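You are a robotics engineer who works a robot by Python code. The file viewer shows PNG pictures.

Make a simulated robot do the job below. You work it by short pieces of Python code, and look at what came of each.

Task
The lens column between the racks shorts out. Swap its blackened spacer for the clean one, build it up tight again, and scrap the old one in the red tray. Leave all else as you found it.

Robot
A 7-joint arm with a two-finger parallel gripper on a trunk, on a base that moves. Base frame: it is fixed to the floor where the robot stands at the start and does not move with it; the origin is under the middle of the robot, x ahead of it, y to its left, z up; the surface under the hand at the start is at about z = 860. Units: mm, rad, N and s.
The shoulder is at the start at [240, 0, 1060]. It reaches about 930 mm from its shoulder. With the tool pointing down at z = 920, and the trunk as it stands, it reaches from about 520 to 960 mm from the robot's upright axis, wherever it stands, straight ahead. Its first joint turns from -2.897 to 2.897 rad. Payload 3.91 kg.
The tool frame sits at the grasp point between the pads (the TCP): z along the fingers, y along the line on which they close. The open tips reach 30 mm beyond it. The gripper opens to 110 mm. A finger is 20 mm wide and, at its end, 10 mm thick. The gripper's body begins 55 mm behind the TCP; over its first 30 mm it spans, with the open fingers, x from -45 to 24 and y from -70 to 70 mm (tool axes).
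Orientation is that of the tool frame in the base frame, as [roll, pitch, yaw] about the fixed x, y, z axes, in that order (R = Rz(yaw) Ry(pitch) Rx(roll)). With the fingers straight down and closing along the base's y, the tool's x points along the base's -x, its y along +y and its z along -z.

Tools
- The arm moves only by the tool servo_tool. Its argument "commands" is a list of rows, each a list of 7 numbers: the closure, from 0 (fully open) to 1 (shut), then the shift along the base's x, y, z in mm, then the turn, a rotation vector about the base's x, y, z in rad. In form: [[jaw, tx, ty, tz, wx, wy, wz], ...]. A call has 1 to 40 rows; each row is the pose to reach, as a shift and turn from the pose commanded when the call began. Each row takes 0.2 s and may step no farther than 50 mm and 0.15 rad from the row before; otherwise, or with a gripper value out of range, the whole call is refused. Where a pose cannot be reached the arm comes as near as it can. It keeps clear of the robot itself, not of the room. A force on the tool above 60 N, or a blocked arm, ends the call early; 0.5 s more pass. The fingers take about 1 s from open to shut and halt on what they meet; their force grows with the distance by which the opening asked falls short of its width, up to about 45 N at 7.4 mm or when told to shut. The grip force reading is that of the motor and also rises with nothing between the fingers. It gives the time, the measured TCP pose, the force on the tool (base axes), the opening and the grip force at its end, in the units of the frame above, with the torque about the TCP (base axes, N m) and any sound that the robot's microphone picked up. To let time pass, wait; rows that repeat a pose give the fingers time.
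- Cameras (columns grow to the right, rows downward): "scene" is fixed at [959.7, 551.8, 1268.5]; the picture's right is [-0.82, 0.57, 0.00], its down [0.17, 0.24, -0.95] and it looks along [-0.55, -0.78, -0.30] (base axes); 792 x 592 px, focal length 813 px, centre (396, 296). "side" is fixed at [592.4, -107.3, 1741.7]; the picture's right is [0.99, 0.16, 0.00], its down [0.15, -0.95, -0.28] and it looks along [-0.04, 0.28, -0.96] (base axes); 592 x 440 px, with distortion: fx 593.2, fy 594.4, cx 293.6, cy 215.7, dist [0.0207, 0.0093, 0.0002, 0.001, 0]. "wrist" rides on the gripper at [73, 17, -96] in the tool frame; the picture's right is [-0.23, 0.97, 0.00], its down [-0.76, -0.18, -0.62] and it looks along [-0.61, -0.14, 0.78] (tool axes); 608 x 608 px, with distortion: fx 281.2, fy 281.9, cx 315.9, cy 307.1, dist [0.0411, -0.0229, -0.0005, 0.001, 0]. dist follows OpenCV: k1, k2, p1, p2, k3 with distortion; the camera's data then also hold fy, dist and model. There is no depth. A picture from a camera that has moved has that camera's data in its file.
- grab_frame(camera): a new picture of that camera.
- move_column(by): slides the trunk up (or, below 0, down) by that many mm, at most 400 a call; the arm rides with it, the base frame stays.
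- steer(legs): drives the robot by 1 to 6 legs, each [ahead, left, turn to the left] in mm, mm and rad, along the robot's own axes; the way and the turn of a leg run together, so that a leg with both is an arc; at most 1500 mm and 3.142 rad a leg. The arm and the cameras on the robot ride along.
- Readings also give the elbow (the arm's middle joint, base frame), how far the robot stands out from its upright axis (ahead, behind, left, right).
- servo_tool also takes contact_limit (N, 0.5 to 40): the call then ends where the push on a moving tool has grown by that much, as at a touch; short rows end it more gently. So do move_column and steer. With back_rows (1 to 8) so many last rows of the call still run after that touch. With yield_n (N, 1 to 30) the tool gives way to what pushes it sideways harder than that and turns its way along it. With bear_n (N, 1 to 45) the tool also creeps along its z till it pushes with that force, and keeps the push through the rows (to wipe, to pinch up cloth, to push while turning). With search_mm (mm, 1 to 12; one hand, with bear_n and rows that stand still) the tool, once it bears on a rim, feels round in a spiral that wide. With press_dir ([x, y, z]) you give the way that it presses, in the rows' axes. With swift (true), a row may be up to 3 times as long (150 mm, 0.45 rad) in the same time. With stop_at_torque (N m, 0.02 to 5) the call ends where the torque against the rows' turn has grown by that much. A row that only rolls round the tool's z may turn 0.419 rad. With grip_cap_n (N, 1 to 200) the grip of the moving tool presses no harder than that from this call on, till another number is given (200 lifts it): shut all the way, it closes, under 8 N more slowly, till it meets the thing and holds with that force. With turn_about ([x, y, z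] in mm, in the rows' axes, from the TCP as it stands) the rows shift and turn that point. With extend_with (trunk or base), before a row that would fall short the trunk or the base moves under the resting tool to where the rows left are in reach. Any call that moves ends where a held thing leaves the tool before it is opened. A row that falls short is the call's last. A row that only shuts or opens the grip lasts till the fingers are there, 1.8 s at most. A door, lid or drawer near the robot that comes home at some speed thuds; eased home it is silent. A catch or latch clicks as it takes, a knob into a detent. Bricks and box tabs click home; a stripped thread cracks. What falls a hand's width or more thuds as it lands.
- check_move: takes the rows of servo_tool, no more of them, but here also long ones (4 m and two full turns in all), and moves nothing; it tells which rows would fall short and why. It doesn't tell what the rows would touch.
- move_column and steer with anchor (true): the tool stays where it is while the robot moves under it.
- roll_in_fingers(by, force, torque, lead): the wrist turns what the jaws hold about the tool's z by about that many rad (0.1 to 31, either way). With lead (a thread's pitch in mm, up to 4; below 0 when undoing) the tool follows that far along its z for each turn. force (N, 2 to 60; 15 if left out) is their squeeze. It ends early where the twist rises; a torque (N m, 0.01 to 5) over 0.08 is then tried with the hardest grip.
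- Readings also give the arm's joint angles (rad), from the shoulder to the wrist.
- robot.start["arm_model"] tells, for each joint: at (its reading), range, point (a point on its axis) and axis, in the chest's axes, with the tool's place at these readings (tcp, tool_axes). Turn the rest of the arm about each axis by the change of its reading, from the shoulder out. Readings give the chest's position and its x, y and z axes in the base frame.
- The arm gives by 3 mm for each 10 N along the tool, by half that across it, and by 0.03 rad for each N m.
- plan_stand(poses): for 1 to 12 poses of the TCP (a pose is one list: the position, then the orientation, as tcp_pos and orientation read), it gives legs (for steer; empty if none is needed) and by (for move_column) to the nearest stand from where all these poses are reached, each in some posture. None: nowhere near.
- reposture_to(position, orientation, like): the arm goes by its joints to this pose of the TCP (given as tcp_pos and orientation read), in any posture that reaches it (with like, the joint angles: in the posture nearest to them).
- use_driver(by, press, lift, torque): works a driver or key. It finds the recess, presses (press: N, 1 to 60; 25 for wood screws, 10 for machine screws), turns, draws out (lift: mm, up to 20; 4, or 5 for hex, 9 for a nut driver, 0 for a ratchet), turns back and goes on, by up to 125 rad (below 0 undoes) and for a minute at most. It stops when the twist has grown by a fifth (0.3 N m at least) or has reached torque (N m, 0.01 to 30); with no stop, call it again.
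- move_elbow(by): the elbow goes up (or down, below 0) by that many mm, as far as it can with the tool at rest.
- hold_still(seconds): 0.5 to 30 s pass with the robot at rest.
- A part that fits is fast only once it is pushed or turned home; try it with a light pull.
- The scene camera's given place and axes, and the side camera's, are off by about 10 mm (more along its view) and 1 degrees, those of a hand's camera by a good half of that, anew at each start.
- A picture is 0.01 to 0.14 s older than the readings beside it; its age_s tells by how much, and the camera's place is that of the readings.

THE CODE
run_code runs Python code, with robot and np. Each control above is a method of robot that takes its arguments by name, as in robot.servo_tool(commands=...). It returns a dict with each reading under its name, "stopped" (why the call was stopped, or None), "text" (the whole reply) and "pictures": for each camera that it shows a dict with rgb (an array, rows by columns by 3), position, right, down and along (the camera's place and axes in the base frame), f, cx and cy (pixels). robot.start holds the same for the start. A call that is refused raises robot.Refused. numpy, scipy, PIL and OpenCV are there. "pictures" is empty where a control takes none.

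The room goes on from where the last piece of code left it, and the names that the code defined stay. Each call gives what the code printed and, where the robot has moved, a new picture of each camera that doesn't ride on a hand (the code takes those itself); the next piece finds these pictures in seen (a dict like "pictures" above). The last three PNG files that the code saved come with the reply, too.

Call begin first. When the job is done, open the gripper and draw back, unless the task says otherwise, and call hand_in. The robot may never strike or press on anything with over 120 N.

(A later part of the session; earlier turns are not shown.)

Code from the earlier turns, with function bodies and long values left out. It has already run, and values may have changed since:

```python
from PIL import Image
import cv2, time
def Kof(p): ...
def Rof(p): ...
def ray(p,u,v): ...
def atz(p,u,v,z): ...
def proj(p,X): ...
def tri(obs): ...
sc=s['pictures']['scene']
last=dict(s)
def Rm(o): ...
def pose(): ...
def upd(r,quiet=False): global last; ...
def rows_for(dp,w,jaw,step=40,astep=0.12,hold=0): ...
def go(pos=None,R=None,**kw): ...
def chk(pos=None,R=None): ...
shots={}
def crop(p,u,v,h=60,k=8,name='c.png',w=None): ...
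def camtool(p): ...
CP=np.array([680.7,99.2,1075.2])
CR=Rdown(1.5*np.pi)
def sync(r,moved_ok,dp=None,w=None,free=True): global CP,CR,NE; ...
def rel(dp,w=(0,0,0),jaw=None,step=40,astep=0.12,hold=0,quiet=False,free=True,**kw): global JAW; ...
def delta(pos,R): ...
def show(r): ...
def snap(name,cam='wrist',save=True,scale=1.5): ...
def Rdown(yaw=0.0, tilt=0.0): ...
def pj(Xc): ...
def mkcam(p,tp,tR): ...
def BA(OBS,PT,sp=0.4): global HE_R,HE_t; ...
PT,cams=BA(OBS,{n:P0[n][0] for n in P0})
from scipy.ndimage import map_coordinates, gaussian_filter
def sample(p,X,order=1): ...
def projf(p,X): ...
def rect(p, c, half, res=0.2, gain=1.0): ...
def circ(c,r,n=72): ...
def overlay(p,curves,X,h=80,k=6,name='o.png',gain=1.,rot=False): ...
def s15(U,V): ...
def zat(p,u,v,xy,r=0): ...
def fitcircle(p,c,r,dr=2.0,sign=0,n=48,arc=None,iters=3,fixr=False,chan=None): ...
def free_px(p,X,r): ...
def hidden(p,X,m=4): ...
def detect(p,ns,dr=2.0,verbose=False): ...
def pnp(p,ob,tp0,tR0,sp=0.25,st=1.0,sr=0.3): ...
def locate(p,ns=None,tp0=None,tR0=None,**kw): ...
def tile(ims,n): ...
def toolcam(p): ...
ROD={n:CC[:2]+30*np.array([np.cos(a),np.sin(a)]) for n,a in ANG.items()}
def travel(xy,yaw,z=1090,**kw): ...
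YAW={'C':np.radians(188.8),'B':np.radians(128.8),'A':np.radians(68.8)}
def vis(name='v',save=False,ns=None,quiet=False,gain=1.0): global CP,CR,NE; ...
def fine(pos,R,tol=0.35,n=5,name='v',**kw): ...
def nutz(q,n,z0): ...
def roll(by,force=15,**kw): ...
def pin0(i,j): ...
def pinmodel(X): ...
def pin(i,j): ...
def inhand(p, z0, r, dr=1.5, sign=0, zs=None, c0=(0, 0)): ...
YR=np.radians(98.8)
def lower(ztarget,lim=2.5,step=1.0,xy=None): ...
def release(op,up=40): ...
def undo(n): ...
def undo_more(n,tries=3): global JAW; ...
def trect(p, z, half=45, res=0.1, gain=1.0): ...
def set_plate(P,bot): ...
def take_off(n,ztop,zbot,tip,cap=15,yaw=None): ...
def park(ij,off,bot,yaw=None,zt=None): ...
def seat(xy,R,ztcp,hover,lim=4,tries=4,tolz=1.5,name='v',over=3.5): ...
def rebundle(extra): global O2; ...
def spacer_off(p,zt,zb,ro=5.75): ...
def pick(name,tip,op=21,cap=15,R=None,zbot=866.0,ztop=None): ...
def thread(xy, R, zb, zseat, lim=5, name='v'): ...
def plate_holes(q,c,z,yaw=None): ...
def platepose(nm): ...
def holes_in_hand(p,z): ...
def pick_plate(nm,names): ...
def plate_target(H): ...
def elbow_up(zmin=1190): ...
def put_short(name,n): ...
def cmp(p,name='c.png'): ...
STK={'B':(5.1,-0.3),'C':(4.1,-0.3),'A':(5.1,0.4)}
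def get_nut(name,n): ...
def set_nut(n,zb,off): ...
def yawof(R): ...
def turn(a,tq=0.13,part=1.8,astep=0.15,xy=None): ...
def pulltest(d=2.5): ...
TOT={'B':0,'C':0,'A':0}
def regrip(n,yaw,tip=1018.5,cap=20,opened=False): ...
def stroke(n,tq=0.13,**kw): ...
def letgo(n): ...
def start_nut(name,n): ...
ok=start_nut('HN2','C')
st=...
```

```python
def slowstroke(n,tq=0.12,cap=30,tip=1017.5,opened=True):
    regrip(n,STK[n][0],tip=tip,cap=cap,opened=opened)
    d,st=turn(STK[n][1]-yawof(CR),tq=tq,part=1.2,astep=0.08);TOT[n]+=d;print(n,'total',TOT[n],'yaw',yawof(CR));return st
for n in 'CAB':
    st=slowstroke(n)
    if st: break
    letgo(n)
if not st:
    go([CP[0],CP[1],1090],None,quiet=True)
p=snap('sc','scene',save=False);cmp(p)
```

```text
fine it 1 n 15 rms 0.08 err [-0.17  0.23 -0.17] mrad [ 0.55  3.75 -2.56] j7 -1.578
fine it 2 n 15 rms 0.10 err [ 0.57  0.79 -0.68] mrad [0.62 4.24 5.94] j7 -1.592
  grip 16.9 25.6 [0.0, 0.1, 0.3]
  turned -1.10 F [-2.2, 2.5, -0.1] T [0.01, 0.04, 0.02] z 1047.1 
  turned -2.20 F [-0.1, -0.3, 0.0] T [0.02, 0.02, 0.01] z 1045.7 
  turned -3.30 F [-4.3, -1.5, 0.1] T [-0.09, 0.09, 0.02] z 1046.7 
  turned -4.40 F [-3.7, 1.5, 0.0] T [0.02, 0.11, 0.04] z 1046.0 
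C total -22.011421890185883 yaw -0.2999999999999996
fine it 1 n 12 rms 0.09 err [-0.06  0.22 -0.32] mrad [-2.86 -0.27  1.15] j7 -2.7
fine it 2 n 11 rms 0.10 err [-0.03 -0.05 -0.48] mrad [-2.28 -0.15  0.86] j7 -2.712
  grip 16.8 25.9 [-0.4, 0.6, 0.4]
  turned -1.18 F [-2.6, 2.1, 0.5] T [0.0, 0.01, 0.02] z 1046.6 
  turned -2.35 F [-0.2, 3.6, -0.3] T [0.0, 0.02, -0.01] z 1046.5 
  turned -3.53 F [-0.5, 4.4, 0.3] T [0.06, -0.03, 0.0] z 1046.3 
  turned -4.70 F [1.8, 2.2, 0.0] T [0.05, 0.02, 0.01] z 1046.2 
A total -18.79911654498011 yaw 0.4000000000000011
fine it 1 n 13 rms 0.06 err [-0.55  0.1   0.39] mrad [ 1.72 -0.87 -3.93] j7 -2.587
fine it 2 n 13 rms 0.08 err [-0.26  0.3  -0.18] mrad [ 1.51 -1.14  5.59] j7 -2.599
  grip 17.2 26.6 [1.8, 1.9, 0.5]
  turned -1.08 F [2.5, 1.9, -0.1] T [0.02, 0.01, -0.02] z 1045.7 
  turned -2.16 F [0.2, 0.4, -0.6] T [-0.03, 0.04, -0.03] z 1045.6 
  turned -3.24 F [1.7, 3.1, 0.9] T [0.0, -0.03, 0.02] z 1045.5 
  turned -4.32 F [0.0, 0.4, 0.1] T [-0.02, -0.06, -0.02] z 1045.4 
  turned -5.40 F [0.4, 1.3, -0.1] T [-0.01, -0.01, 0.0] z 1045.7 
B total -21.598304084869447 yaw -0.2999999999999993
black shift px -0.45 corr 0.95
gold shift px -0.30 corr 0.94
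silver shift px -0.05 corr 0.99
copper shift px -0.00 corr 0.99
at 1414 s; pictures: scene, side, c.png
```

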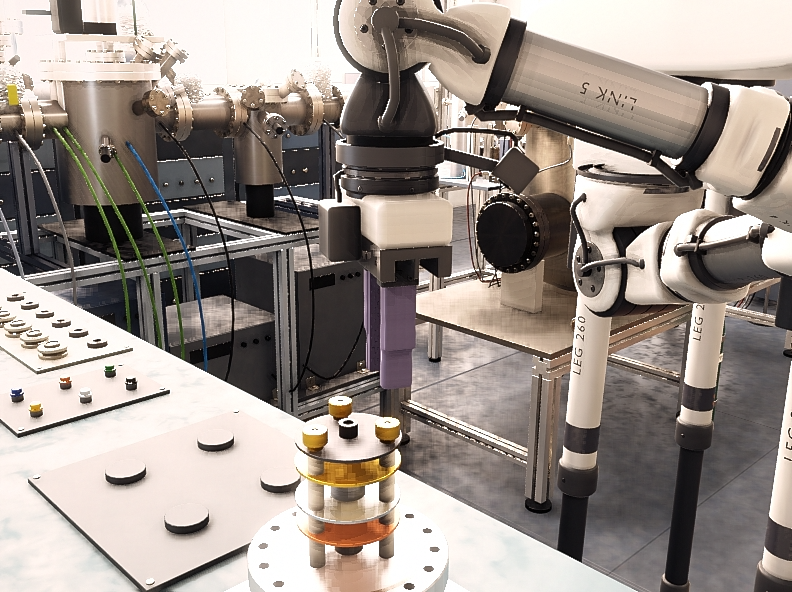

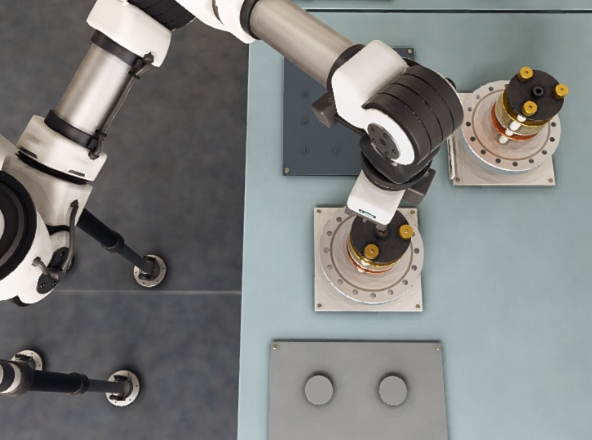

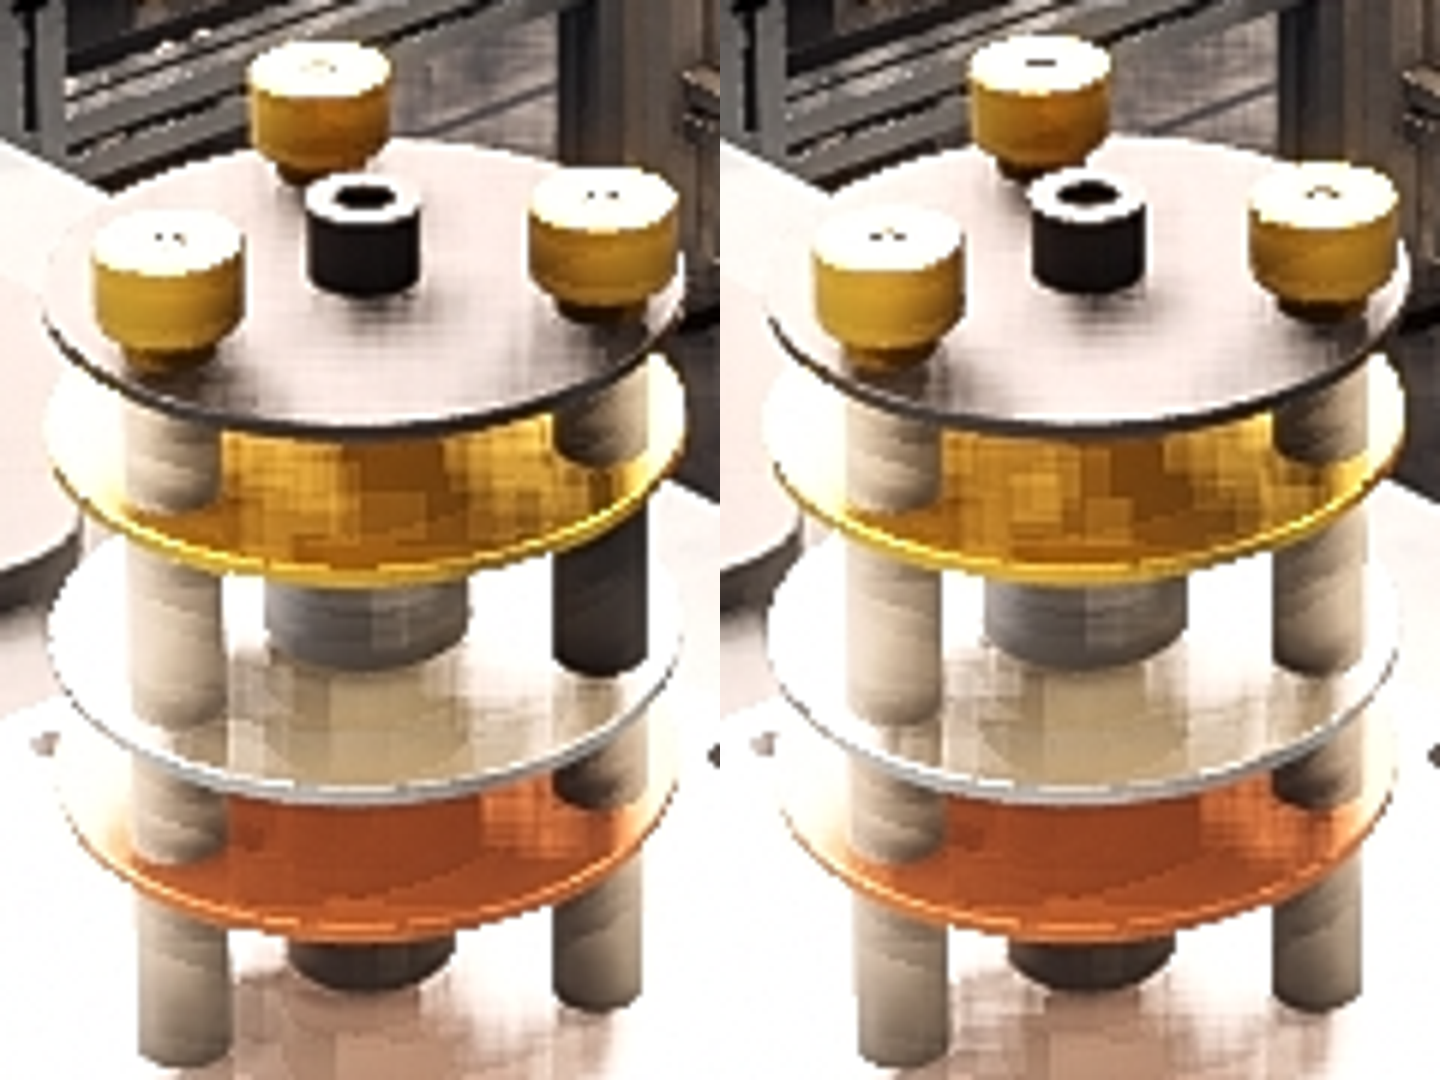

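```python
st=slowstroke('B');print(st)
r=upd(robot.hold_still(seconds=1.0),True);print(r['ft_torque'],r['orientation'],yawof(CR))
```

```text
fine it 0 n 13 rms 0.05 err [ 0.16  0.01 -0.49] mrad [-2.78 -0.25 -2.17] j7 -2.564
fine it 2 n 13 rms 0.08 err [-0.37 -0.49  0.88] mrad [-4.1  -1.94 -2.18] j7 -2.578
  grip 16.8 25.5 [0.2, 0.1, 0.1]
  turned -1.08 F [-2.1, -1.3, 2.6] T [-0.06, 0.03, 0.03] z 1047.0 
  turned -2.16 F [-0.1, 1.1, 4.8] T [-0.01, 0.06, 0.05] z 1048.1 
  turned -3.24 F [2.8, 2.5, 0.0] T [0.09, 0.06, 0.0] z 1047.9 
  turned -4.32 F [1.8, 3.0, 1.1] T [0.03, -0.07, 0.01] z 1047.7 
  turned -5.40 F [1.9, 3.7, 2.1] T [0.06, -0.01, 0.09] z 1047.6 
B total -26.99721200711687 yaw -0.2999999999999985
False
[0.03, -0.02, 0.01] [3.137, 0.0, 2.841] -0.2999999999999985
at 1446 s; pictures: scene, side
```

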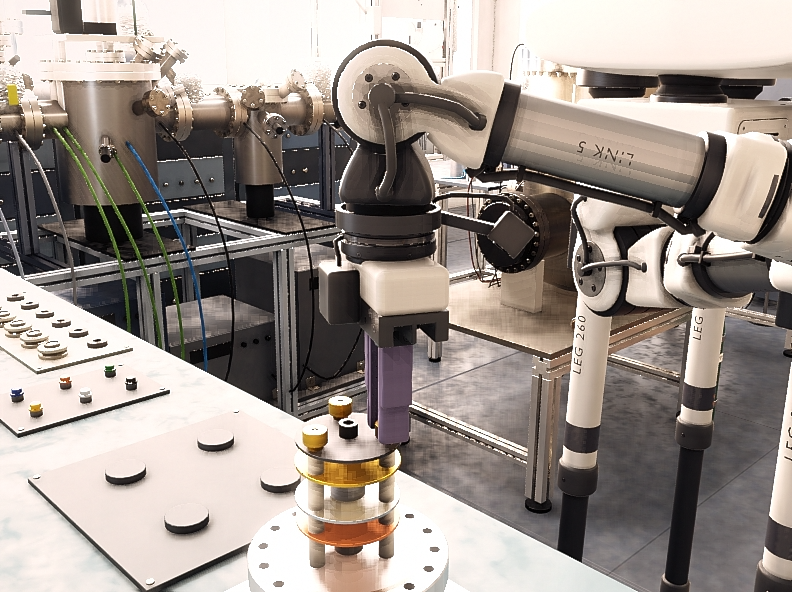

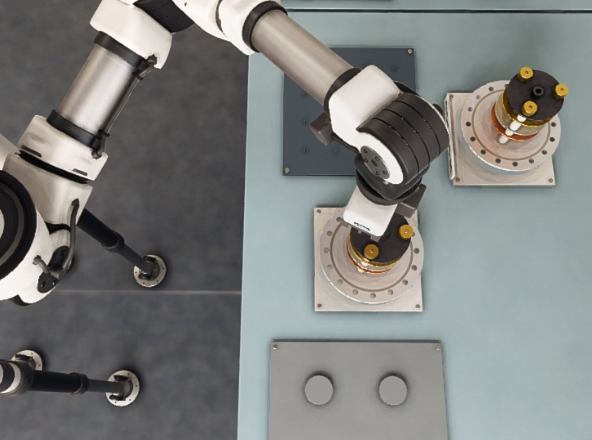

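```python
def nutshift(p):
    out={}
    for nm,(u,v) in dict(C=(315,436),A=(340,407),B=(388,429)).items():
        A=cv2.cvtColor(sc['rgb'],cv2.COLOR_RGB2LAB)[...,2].astype(float);B=cv2.cvtColor(p['rgb'],cv2.COLOR_RGB2LAB)[...,2].astype(float)
        yy,xx=np.mgrid[v-8:v+13,u-13:u+14].astype(float);a=map_coordinates(A,[yy,xx],order=3)
        ss=np.arange(-3,3,0.05);c=[np.corrcoef(a.ravel(),map_coordinates(B[v-20:v+25,u-20:u+21],[yy-(v-20)+s_,xx-(u-20)],order=3).ravel())[0,1] for s_ in ss]
        out[nm]=(round(-ss[np.argmax(c)]*0.77,2),round(max(c),2))
    print('nut height over start (mm):',out)
def letgo(n):
    rel([0,0,0],jaw=1-21.5/110,hold=3,quiet=True,free=False)
    go([*ROD[n],1075],None,step=4,quiet=True)
nutshift(shots['sc'])
letgo('B')
for n in 'AC':
    st=slowstroke(n)
    if st: break
    letgo(n)
if not st:
    go([CP[0],CP[1],1095],None,quiet=True)
    p=snap('sc','scene',save=False);cmp(p);nutshift(p)
```

```text
nut height over start (mm): {'C': (np.float64(0.35), np.float64(1.0)), 'A': (np.float64(0.73), np.float64(0.99)), 'B': (np.float64(0.27), np.float64(0.98))}
fine it 0 n 11 rms 0.08 err [-0.31  0.15 -0.19] mrad [ 4.71 -0.34  1.37] j7 -2.693
fine it 2 n 11 rms 0.07 err [ 0.25  0.36 -0.05] mrad [-2.78  3.92  1.63] j7 -2.695
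  grip 16.7 25.6 [0.2, -0.5, -0.5]
  turned -1.18 F [-0.6, 0.5, 0.5] T [-0.04, 0.01, 0.04] z 1047.8 
  turned -2.35 F [-1.2, 0.3, -0.1] T [0.01, -0.03, -0.02] z 1047.7 
  turned -3.53 F [-1.0, 0.1, -0.6] T [-0.01, -0.01, 0.02] z 1047.6 
  turned -4.70 F [-1.1, -0.1, -0.6] T [-0.03, -0.01, 0.03] z 1047.5 
A total -23.499930321313464 yaw 0.4000000000000016
fine it 1 n 15 rms 0.09 err [0.36 0.35 0.21] mrad [-3.81  0.08 -4.93] j7 -1.574
fine it 2 n 15 rms 0.10 err [ 0.19  0.14 -0.15] mrad [ 2.3   1.71 -0.97] j7 -1.587
  grip 16.7 25.6 [0.5, -0.4, 0.5]
  turned -1.10 F [0.3, 0.5, -0.6] T [0.01, 0.01, 0.03] z 1047.3 
  turned -2.20 F [-0.1, -0.3, -0.2] T [0.05, 0.0, 0.01] z 1047.1 
  turned -3.30 F [1.8, -1.8, -0.5] T [-0.01, -0.01, 0.01] z 1047.0 
  turned -4.40 F [1.6, -0.4, 0.9] T [-0.01, -0.05, 0.02] z 1046.9 
C total -26.410936913433986 yaw -0.2999999999999994
black shift px -0.00 corr 1.00
gold shift px -0.25 corr 0.97
silver shift px -0.00 corr 1.00
copper shift px -0.00 corr 0.99
nut height over start (mm): {'C': (np.float64(-0.12), np.float64(1.0)), 'A': (np.float64(0.04), np.float64(0.99)), 'B': (np.float64(-0.19), np.float64(0.99))}
at 1514 s; pictures: scene, side, c.png
```

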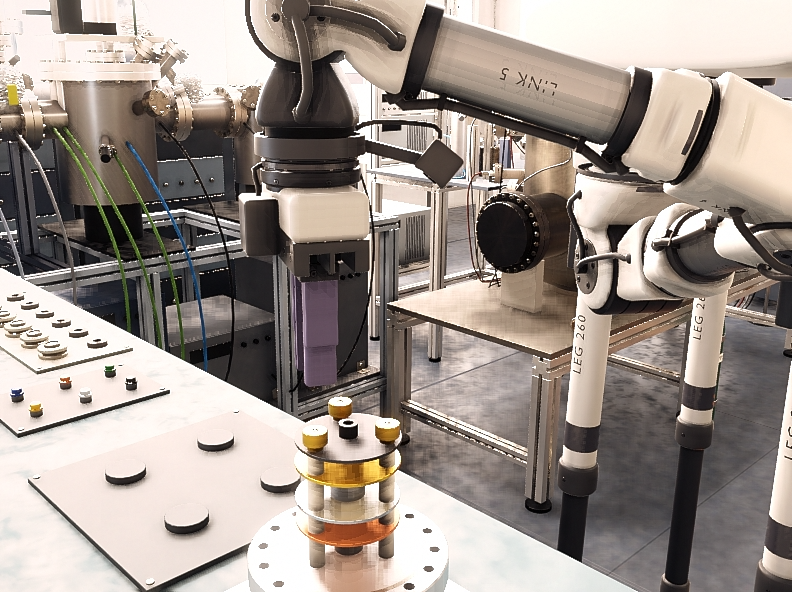

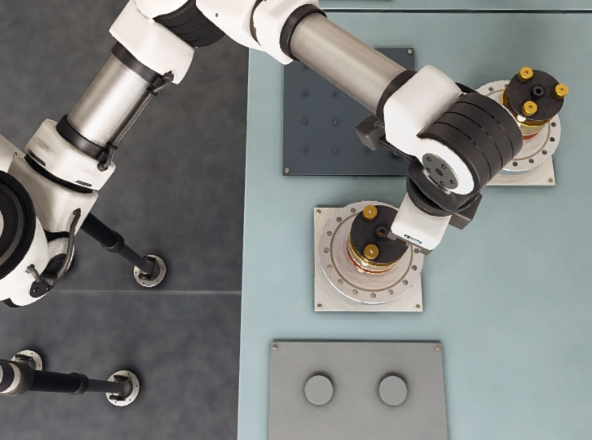

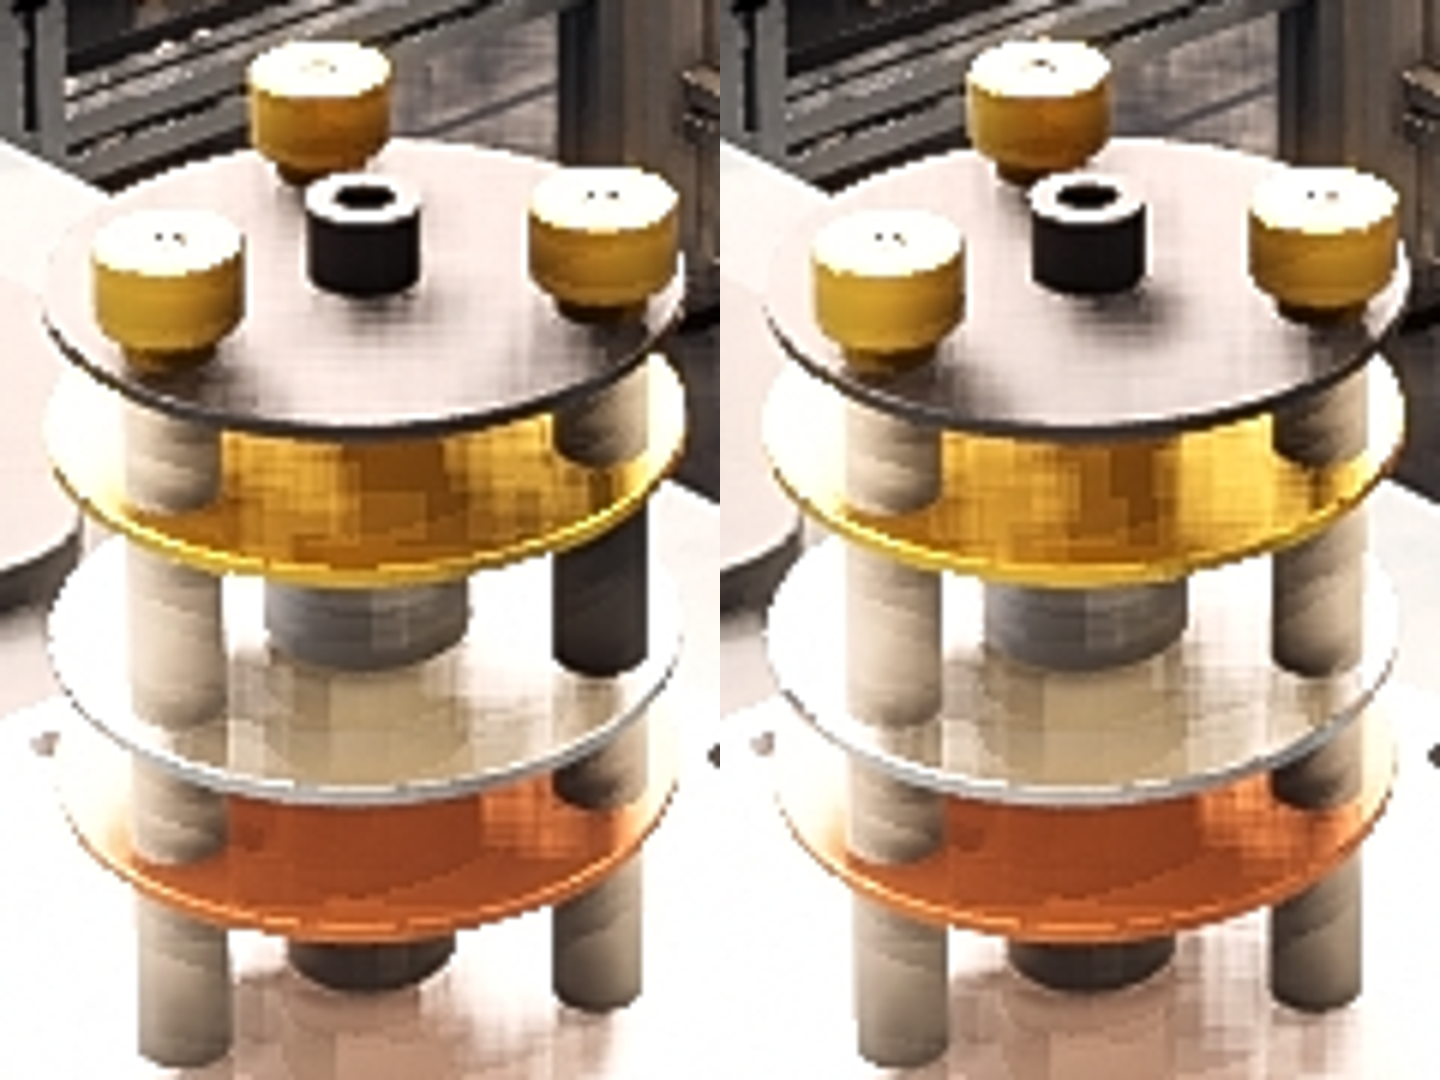

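```python
def tz(k=6):
    v=[last['ft_torque'][2]]
    for i in range(k-1): v.append(upd(robot.hold_still(seconds=0.5),True)['ft_torque'][2])
    return np.mean(v)
def creep(n,maxa,step=0.2,lim=0.06,tq=0.15):
    done=0
    while done<maxa-1e-6:
        y0=yawof(CR)
        r=rel([0,0,-0.7*step/2/np.pi],[0,0,-step],astep=0.05,hold=1,quiet=True,free=False,stop_at_torque=tq)
        d=y0-yawof(CR);done+=d;TOT[n]-=d;t=tz(4)
        print('%.2f tz %.3f'%(done,t),r['stopped'] or '', [l for l in r['text'].split('\n') if 'sound' in l or 'hear' in l])
        if r['stopped'] or t>lim: return True
    return False
regrip('C',STK['C'][0],tip=1017.5,cap=35,opened=True);print('zero',tz(8))
st=creep('C',4.2)
```

```text
fine it 1 n 15 rms 0.10 err [0.19 0.24 0.46] mrad [2.13 4.5  1.06] j7 -1.571
fine it 1 n 14 rms 0.08 err [-0.11  0.07 -0.68] mrad [-2.04 -3.19  1.07] j7 -1.585
  grip 17.1 30.2 [-0.1, 0.3, -0.3]
zero -0.0012500000000000011
0.20 tz 0.010  []
0.40 tz -0.058  []
0.60 tz 0.020  []
0.80 tz 0.050  []
1.00 tz 0.102  []
at 1548 s; pictures: scene, side
```

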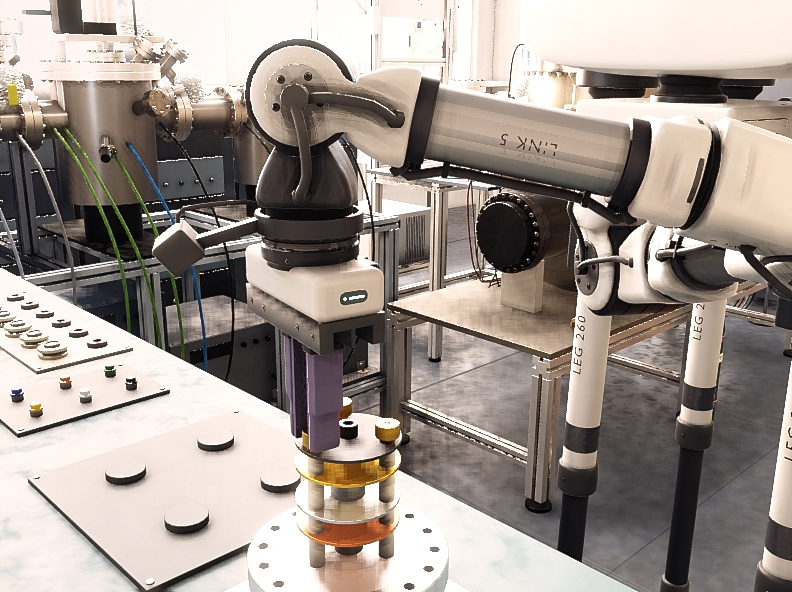

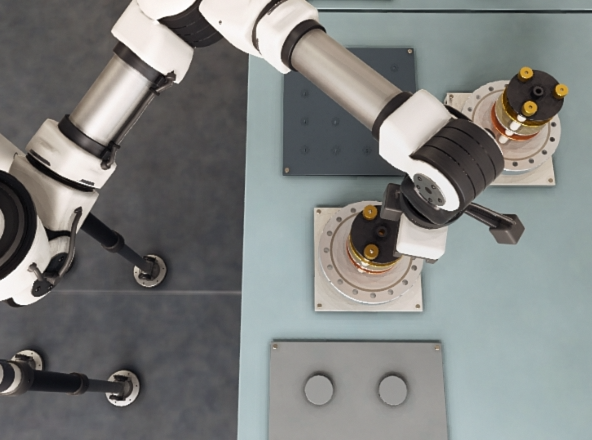

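```python
st=creep('C',0.8,step=0.08,lim=0.17,tq=0.2);print(tz(8),last['orientation'],yawof(CR))
```

```text
0.08 tz 0.130  []
0.16 tz 0.160  []
0.24 tz 0.102  []
0.32 tz 0.067  []
0.40 tz 0.005  []
0.48 tz 0.050  []
0.56 tz 0.148  []
0.64 tz 0.152  []
0.72 tz 0.148  []
0.80 tz 0.125  []
0.0975 [-3.14, 0.003, -0.838] 2.300536816532199
at 1575 s; pictures: scene, side
```

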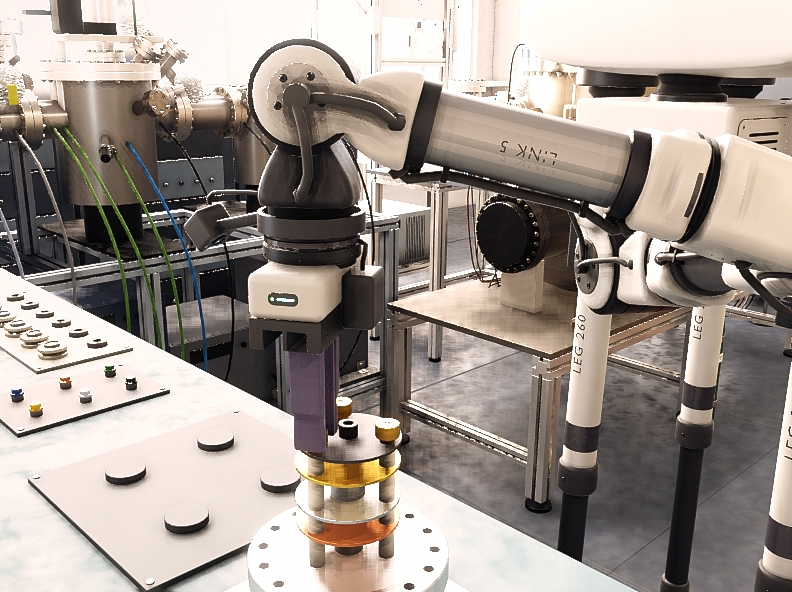

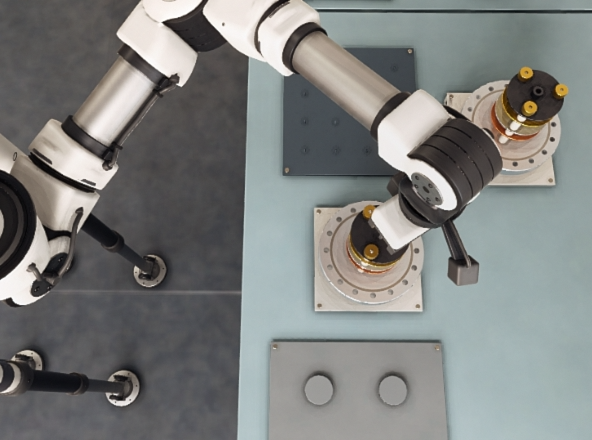

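```python
ims=[]
def nutview(p,z,half=11,res=0.06):
    im=trect(p,z,half,res,gain=1.0).astype(float);im=im/np.percentile(im,99)*255
    return Image.fromarray(np.clip(im,0,255).astype(np.uint8))
for i in range(6):
    p=snap('v',save=False);ims.append(nutview(p,CP[2]-1024.8));print(i,last['ft_torque'][2],last['opening'],last['gripper_force'],last['contact_force'])
    if i<5: r=rel([0,0,0],[0,0,-0.1],astep=0.05,hold=1,quiet=True,free=False,stop_at_torque=0.25);TOT['C']-=0.1
tile(ims,3).save('t.png')
```

```text
0 0.06 17.1 30.4 [2.1, 2.8, 0.5]
1 0.05 16.7 30.0 [0.2, 1.2, 0.9]
2 0.07 16.6 29.2 [2.2, 2.2, -0.4]
3 0.18 16.6 29.2 [1.5, 2.6, -0.4]
4 0.18 16.9 30.5 [2.4, 1.9, 1.3]
5 0.1 17.0 30.6 [6.0, 1.8, 0.9]
at 1578 s; pictures: scene, side, t.png
```

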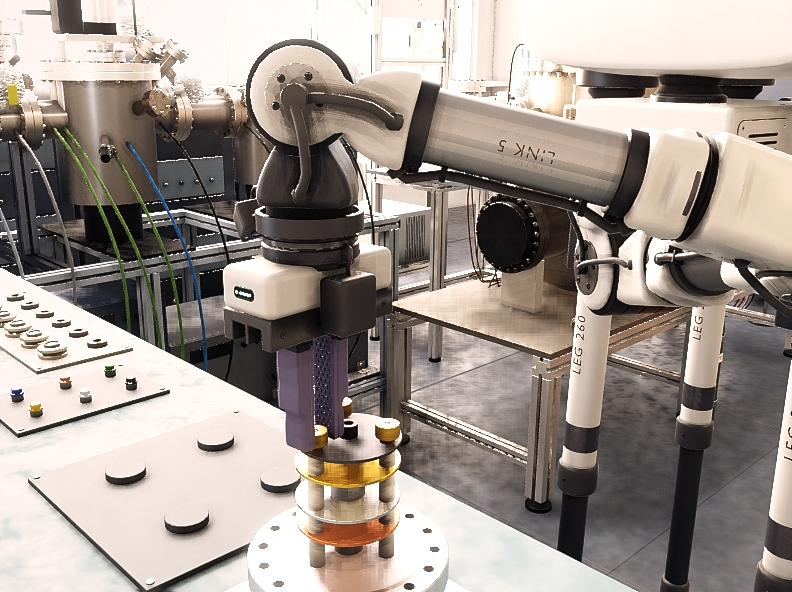

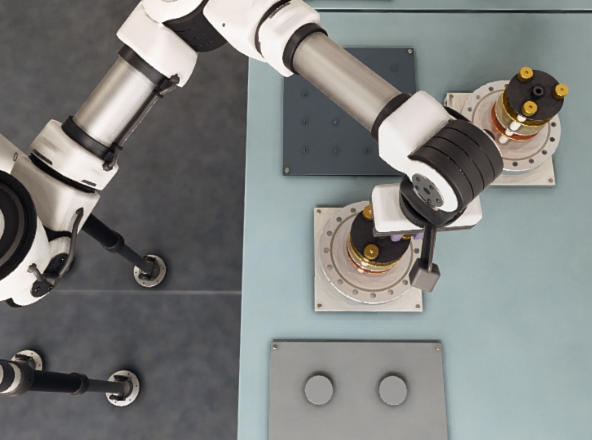

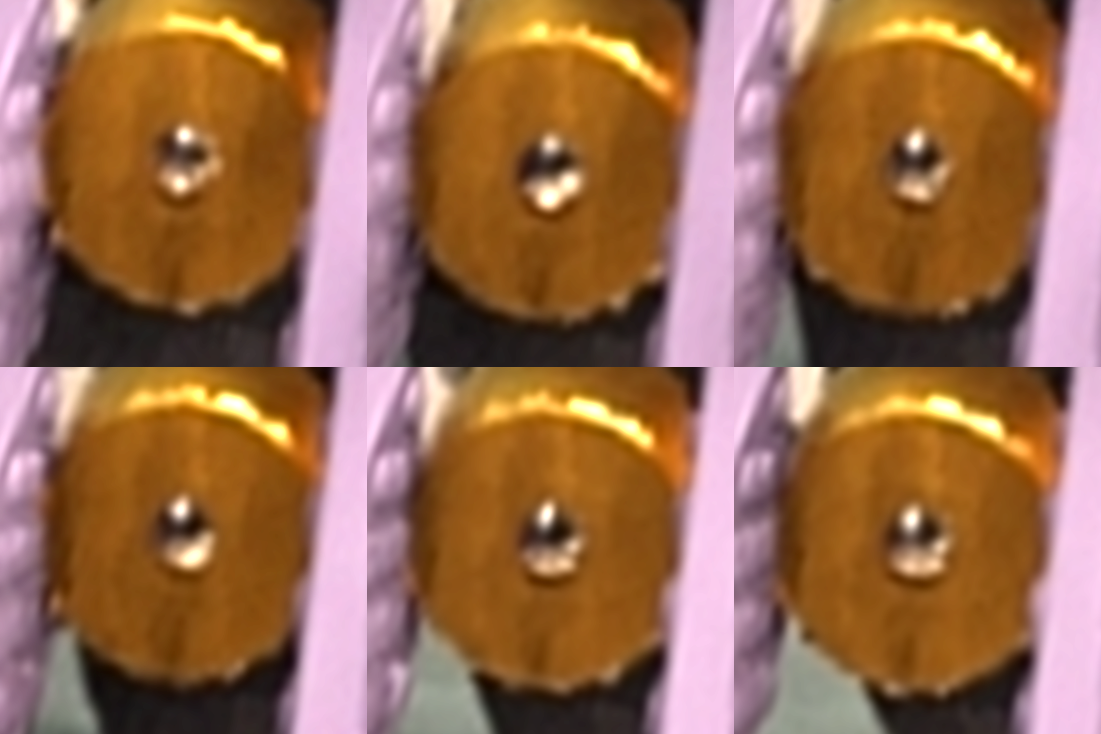

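```python
regrip('C',YAW['C']+0.4,tip=1017,cap=35)
for i in range(10):
    r=rel([0,0,0],[0,0,0.04],hold=2,quiet=True,free=False);print(i,r['ft_torque'][2],r['opening'])
print('forward, hardest grip')
rel([0,0,0],jaw=1,hold=3,grip_cap_n=200,quiet=True,free=False)
for i in range(12):
    r=rel([0,0,0],[0,0,-0.1],hold=0,astep=0.1,quiet=True,free=False,stop_at_torque=0.3);print(i,r['ft_torque'][2],r['opening'],r['gripper_force'],r['stopped'] or '')
    if r['ft_torque'][2]>0.22 or r['stopped']: break
print(r['text'])
```

```text
fine it 0 n 19 rms 0.13 err [-0.47 -0.09  0.2 ] mrad [-2.97  0.28 -0.62] j7 -1.18
fine it 2 n 19 rms 0.10 err [0.72 0.27 0.48] mrad [ 3.21  1.39 -1.37] j7 -1.185
  grip 16.6 31.1 [0.4, -0.1, 0.1]
0 -0.05 16.6
1 -0.05 16.6
2 -0.06 16.6
3 -0.02 16.6
4 -0.04 16.6
5 -0.06 16.6
6 -0.04 16.6
7 -0.02 16.6
8 -0.03 16.6
9 -0.05 16.6
forward, hardest grip
0 0.1 16.6 31.1 
1 0.09 16.6 30.5 
2 0.09 16.6 30.4 
3 0.11 16.6 31.2 
4 0.18 16.6 31.0 
5 0.21 16.7 30.9 
6 0.17 16.9 32.1 
7 0.1 16.9 32.9 
8 0.08 16.5 30.9 
9 0.11 16.5 31.3 
10 0.23 16.5 31.4 
clock: 1602.3
tcp_pos: [705.1, 108.4, 1046.8]
orientation: [3.141, -0.003, -0.137]
contact_force: [0.5, -1.2, 0.1]
ft_torque: [-0.02, 0.02, 0.23]
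opening: 16.5
gripper_force: 31.4
joint angles: [-1.157, 1.857, 1.302, 1.756, 1.234, 1.766, -0.536]
elbow: [408.5, 299.5, 1172.5]
joints allow a turn about the tool's z of: [3.491, -2.269]
trunk travel left (down, up): [-573.0, 109.0]
robot x, y, heading: [1.1, -0.9, -0.001]
stands out: [802.0, 340.0, 372.0, 340.0]
chest position: [140.0, -0.1, 1058.7]
chest axes: [[1.0, 0.0, -0.0001], [0.0, 1.0, 0.0001], [0.0001, -0.0001, 1.0]]
at 1602 s; pictures: scene, side
```

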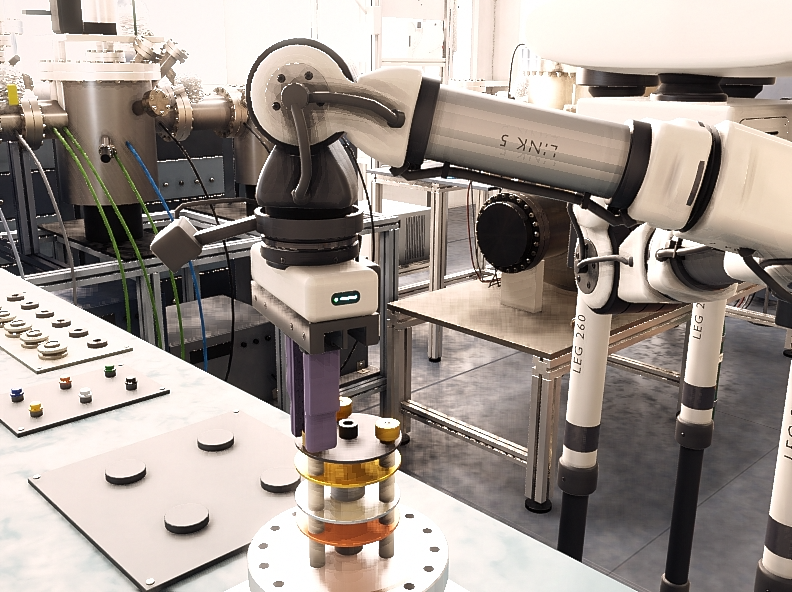

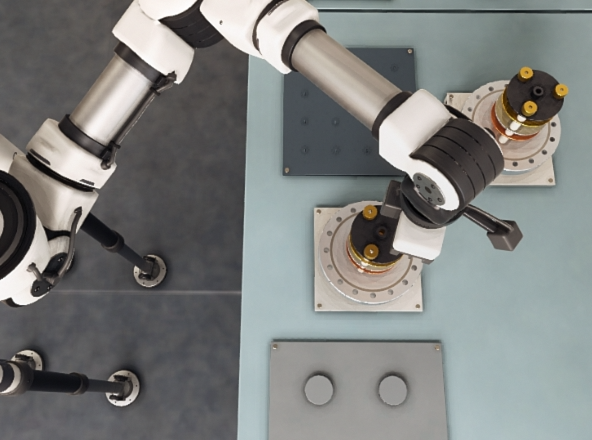

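```python
def snug(n,yaw0,maxa):
    regrip(n,yaw0,tip=1017,cap=38,opened=True);log=[];hits=0;a=0
    while a<maxa:
        y0=yawof(CR)
        r=rel([0,0,-0.011 if hits==0 else 0],[0,0,-0.1],astep=0.1,quiet=True,free=False,stop_at_torque=0.3);a+=y0-yawof(CR)
        log.append((round(a,1),r['ft_torque'][2],r['opening']))
        if 'sound' in r['text'] or r['stopped']: print(r['text'])
        if r['ft_torque'][2]>=0.17: hits+=1
        if hits>=3 or r['stopped']: break
    print(n,'grip',r['gripper_force'],' '.join('%.1f:%.2f/%.1f'%l for l in log));return hits
letgo('C')
h=snug('A',STK['A'][0],4.6);letgo('A')
h=snug('B',YAW['B']+0.7,3.0);letgo('B')
go([CP[0],CP[1],1095],None,quiet=True)
p=snap('sc','scene',save=False);cmp(p);nutshift(p)
```

```text
fine it 1 n 12 rms 0.06 err [0.43 0.06 0.03] mrad [ 2.32 -1.77  2.31] j7 -2.697
fine it 2 n 11 rms 0.13 err [ 0.33 -0.36  0.42] mrad [-6.27  3.09 -6.72] j7 -2.693
  grip 16.6 31.2 [0.3, -0.3, 0.2]
A grip 32.1 0.1:0.05/16.6 0.2:0.07/16.6 0.3:0.06/16.6 0.4:0.04/16.6 0.5:0.04/16.6 0.6:0.07/16.6 0.7:0.03/16.6 0.8:0.07/16.6 0.9:0.04/16.6 1.0:0.07/16.6 1.1:0.04/16.6 1.2:0.06/16.6 1.3:0.05/16.6 1.4:0.04/16.6 1.5:0.05/16.6 1.6:0.09/16.6 1.7:0.03/16.6 1.8:0.07/16.6 1.9:0.06/16.6 2.0:0.07/16.6 2.1:0.03/16.6 2.2:0.08/16.6 2.3:0.07/16.6 2.4:0.08/16.6 2.5:0.05/16.6 2.6:0.06/16.6 2.7:0.10/16.6 2.8:0.06/16.6 2.9:0.14/16.6 3.0:0.11/16.6 3.1:0.05/16.6 3.2:0.08/16.6 3.3:0.06/16.6 3.4:0.10/16.6 3.5:0.07/16.6 3.6:0.15/16.7 3.7:0.10/17.0 3.8:0.08/17.0 3.9:0.05/16.6 4.0:0.15/16.5 4.1:0.20/16.5 4.2:0.20/16.7 4.3:0.12/16.7 4.4:0.07/16.6 4.5:0.15/16.6 4.6:0.25/16.6
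fine it 0 n 12 rms 0.13 err [ 0.11 -0.32  0.55] mrad [-0.57  1.8  -2.14] j7 -0.428
fine it 2 n 11 rms 0.15 err [0.57 0.29 0.07] mrad [-1.17  0.75 -2.05] j7 -0.433
  grip 16.4 36.8 [0.1, -0.1, -0.1]
B grip 36.6 0.1:0.10/16.4 0.2:0.27/16.7 0.3:0.23/16.8 0.4:0.16/17.1 0.5:0.09/16.8 0.6:0.12/16.6 0.7:0.19/16.6
black shift px 0.20 corr 1.00
gold shift px -0.10 corr 0.95
silver shift px -0.05 corr 0.99
copper shift px -0.15 corr 0.92
nut height over start (mm): {'C': (np.float64(-0.23), np.float64(1.0)), 'A': (np.float64(-0.12), np.float64(0.99)), 'B': (np.float64(-0.15), np.float64(0.99))}
at 1660 s; pictures: scene, side, c.png
```

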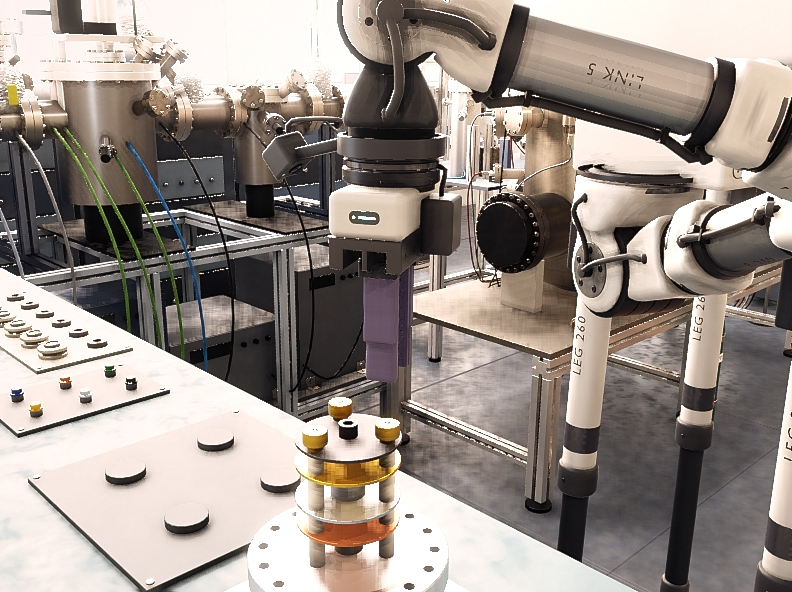

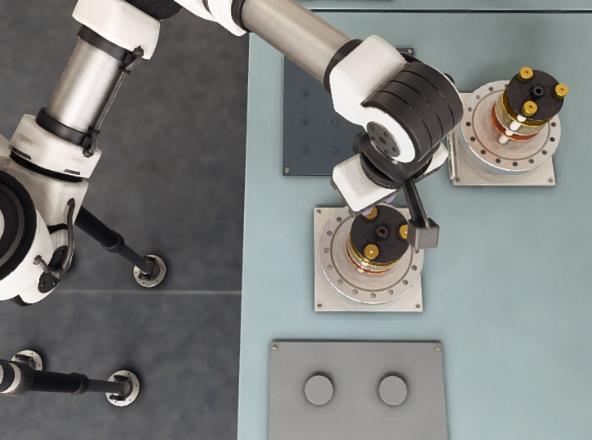

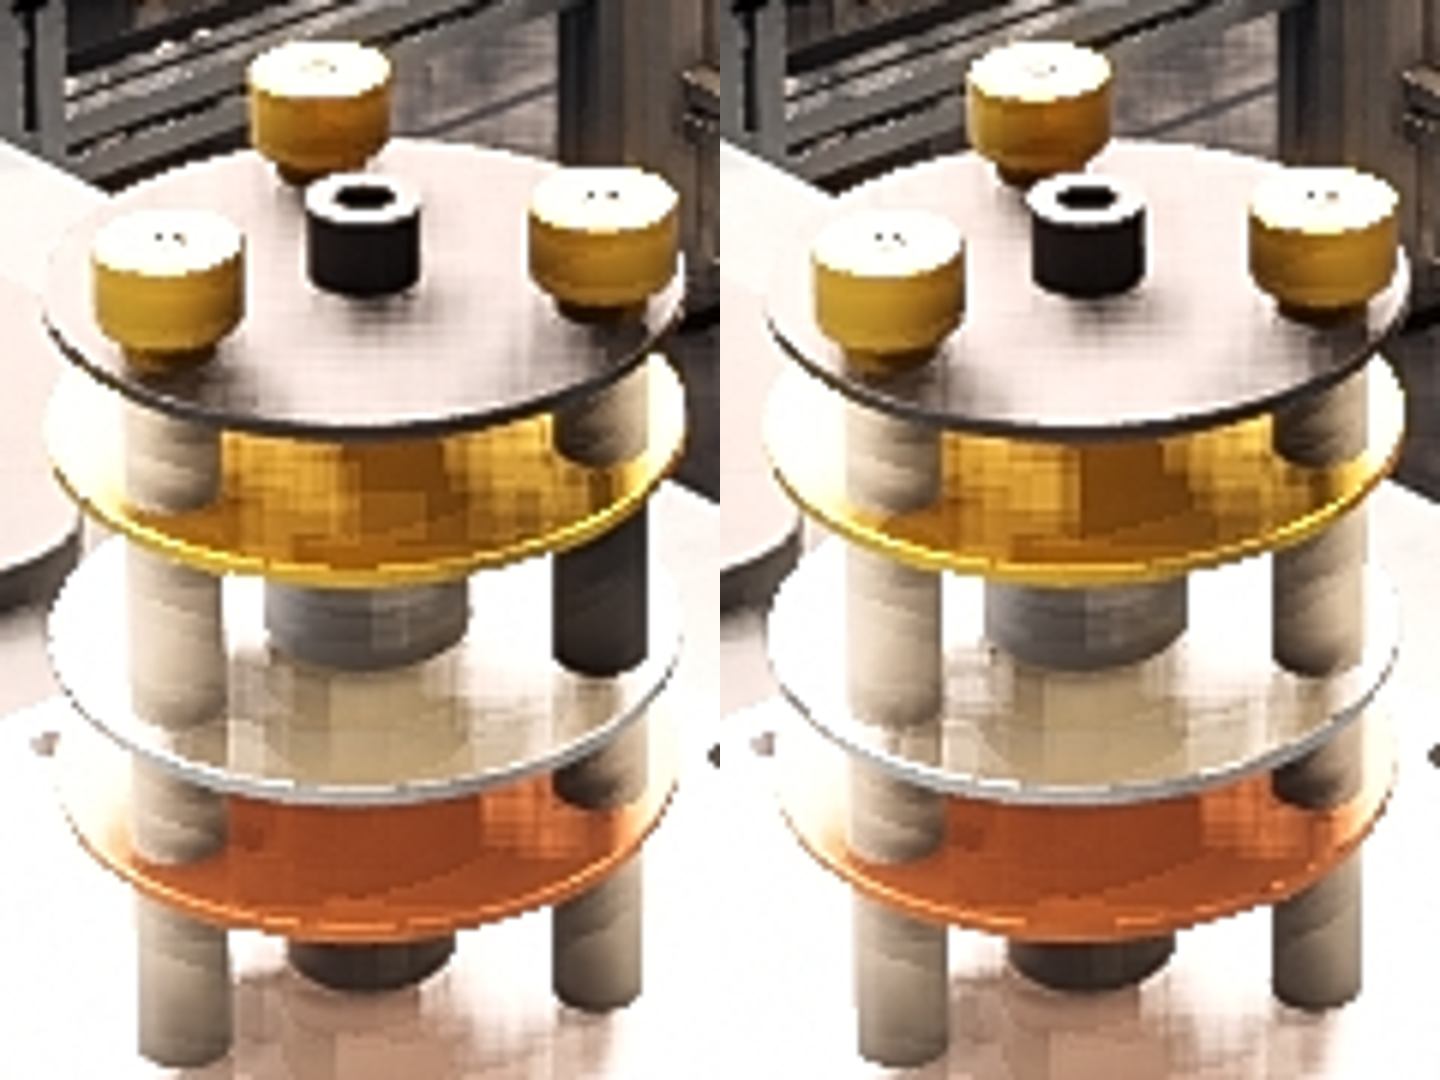

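```python
h=snug('C',YAW['C']+0.6,1.5);letgo('C')
h=snug('A',YAW['A']+0.7,1.5);letgo('A')
travel([760,-100],YR,z=1100,jaw=1-60/110)
go([860,-150,1100],Rdown(0.3),quiet=True);print(last['joint angles'],last['elbow'],last['tcp_pos'])
q=vis('t1',save=True,gain=0)
for tl in(0,0.3,0.45,0.6,0.75):
    print(tl,end=' ');chk([1050,-195,915],Rdown(0.0,tl))
```

```text
fine it 1 n 18 rms 0.12 err [-0.77 -0.73 -0.21] mrad [6.07 0.63 0.65] j7 -1.384
fine it 2 n 17 rms 0.13 err [ 0.12 -0.   -0.3 ] mrad [6.29 0.88 0.6 ] j7 -1.389
  grip 16.5 34.8 [-0.2, -0.2, 0.6]
C grip 33.0 0.1:0.07/17.2 0.2:0.00/17.1 0.3:0.15/17.1 0.4:0.21/17.1 0.5:0.20/16.8 0.6:0.11/16.8 0.7:0.05/16.5 0.8:0.17/16.6
fine it 1 n 14 rms 0.10 err [-0.43 -0.2   0.04] mrad [ 0.44 -0.84  1.84] j7 0.424
fine it 2 n 13 rms 0.12 err [-0.34 -0.3  -0.37] mrad [ 0.57 -1.44 -6.35] j7 0.428
  grip 16.5 31.7 [-0.3, -0.1, 1.2]
A grip 31.3 0.1:0.09/16.5 0.2:0.06/16.5 0.3:0.20/16.4 0.4:0.24/16.5 0.5:0.19/17.0
[-0.222, 1.915, 1.436, 0.86, 1.386, 1.892, 2.147] [576.4, 38.2, 1185.4] [861.1, -150.6, 1098.3]
vis n=2 rms 0.07 tp [ 860.92 -150.61 1099.06] d [ 0.92 -0.61 -0.94] dR(mrad) [3.   0.45 5.62]
0 would fall short: row 3, 4, 5, 6, 7 (row 3: the arm is stretched; short by 30.0 mm and 0.035 rad; no clear posture reaches the last pose from here; it does with the base 200.0 mm ahead and 0.0 to the left; with extend_with the robot looks for a place from which the rows are in reach)
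0.3 would fall short: row 4, 5, 6, 7 (row 4: the arm is stretched; short by 11.0 mm and 0.017 rad; no clear posture reaches the last pose from here; it does with the base 200.0 mm ahead and 0.0 to the left; with extend_with the robot looks for a place from which the rows are in reach)
0.45 would fall short: row 6, 7 (row 6: the arm is stretched; short by 38.0 mm and 0.07 rad; no clear posture reaches the last pose from here; it does with the base 100.0 mm ahead and 0.0 to the left; it does with the tool turned by [0.0, -0.524, 0.0] rad about the base axes; with extend_with the robot looks for a place from which the rows are in reach)
0.6 every row is in reach
0.75 every row is in reach
at 1696 s; pictures: scene, side, t1.png
```

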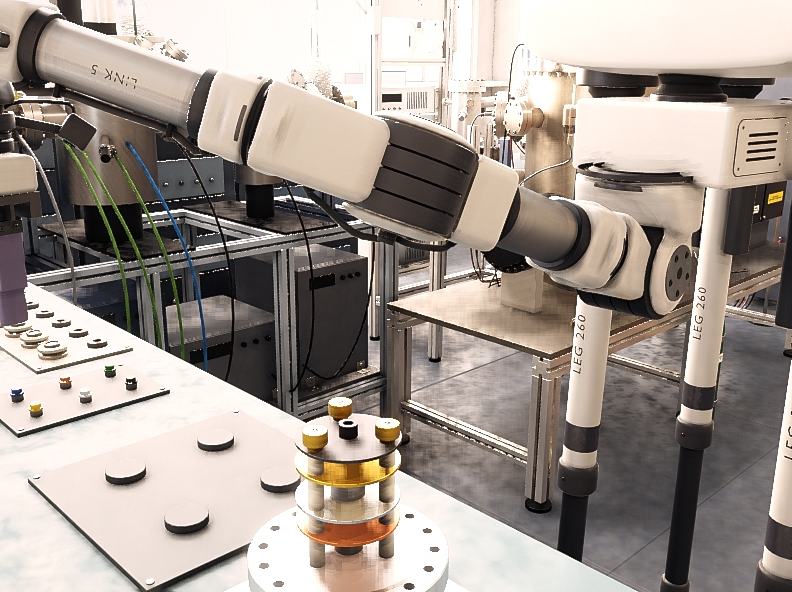

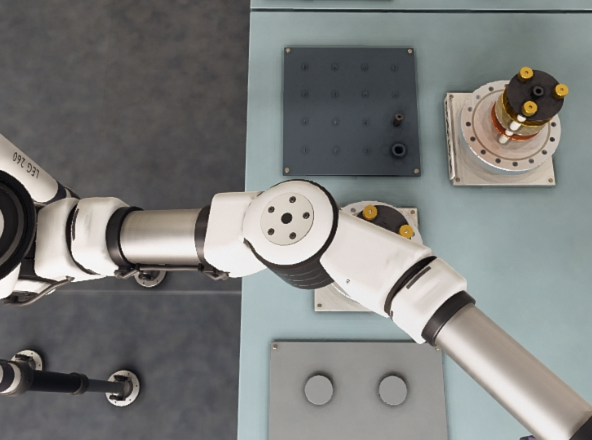

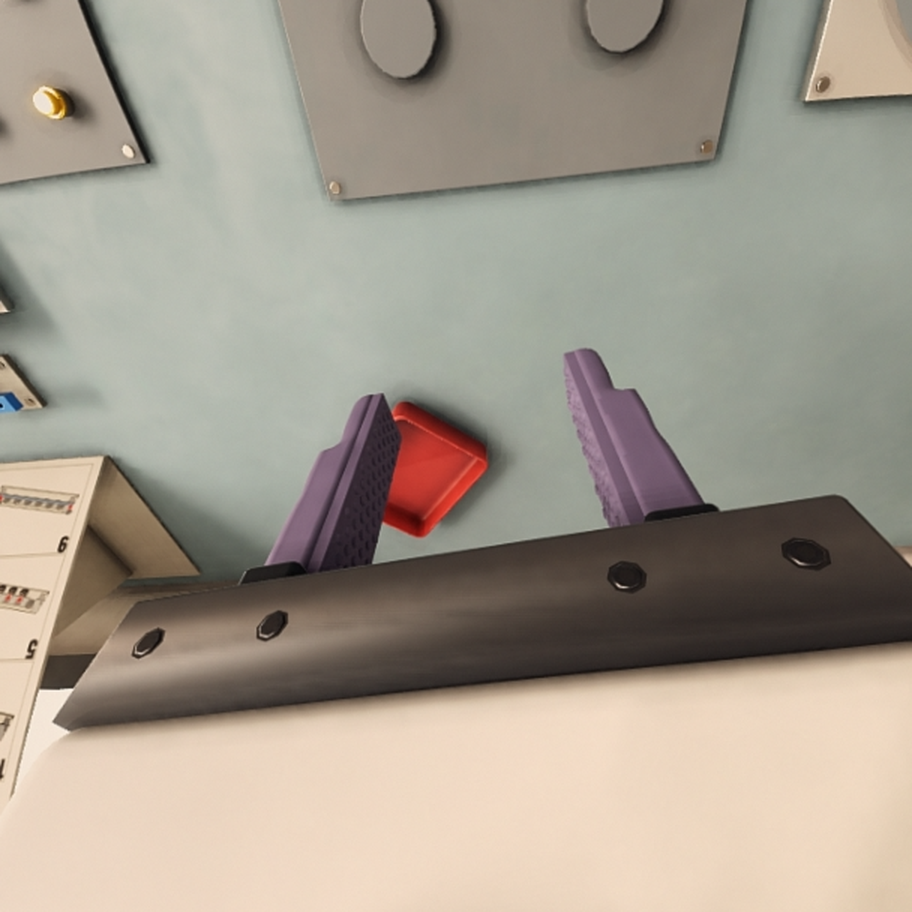

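```python
ims=[]
for z in(875,885):
    for k in('a2','t1'): ims.append(Image.fromarray(rect(cams[k],[1050,-190,z],100,0.4)))
tile(ims,2).save('t.png')
print(tri([(cams['a2'],*s15(489,474)),(cams['t1'],*s15(486,462))]),tri([(cams['a2'],*s15(462,549)),(cams['t1'],*s15(420,535))]))
```

```text
(array([1041.86, -127.48,  864.96]), [7.4, 7.4]) (array([1140.56, -191.04,  886.83]), [0.2, 0.2])
at 1696 s; pictures: t.png
```

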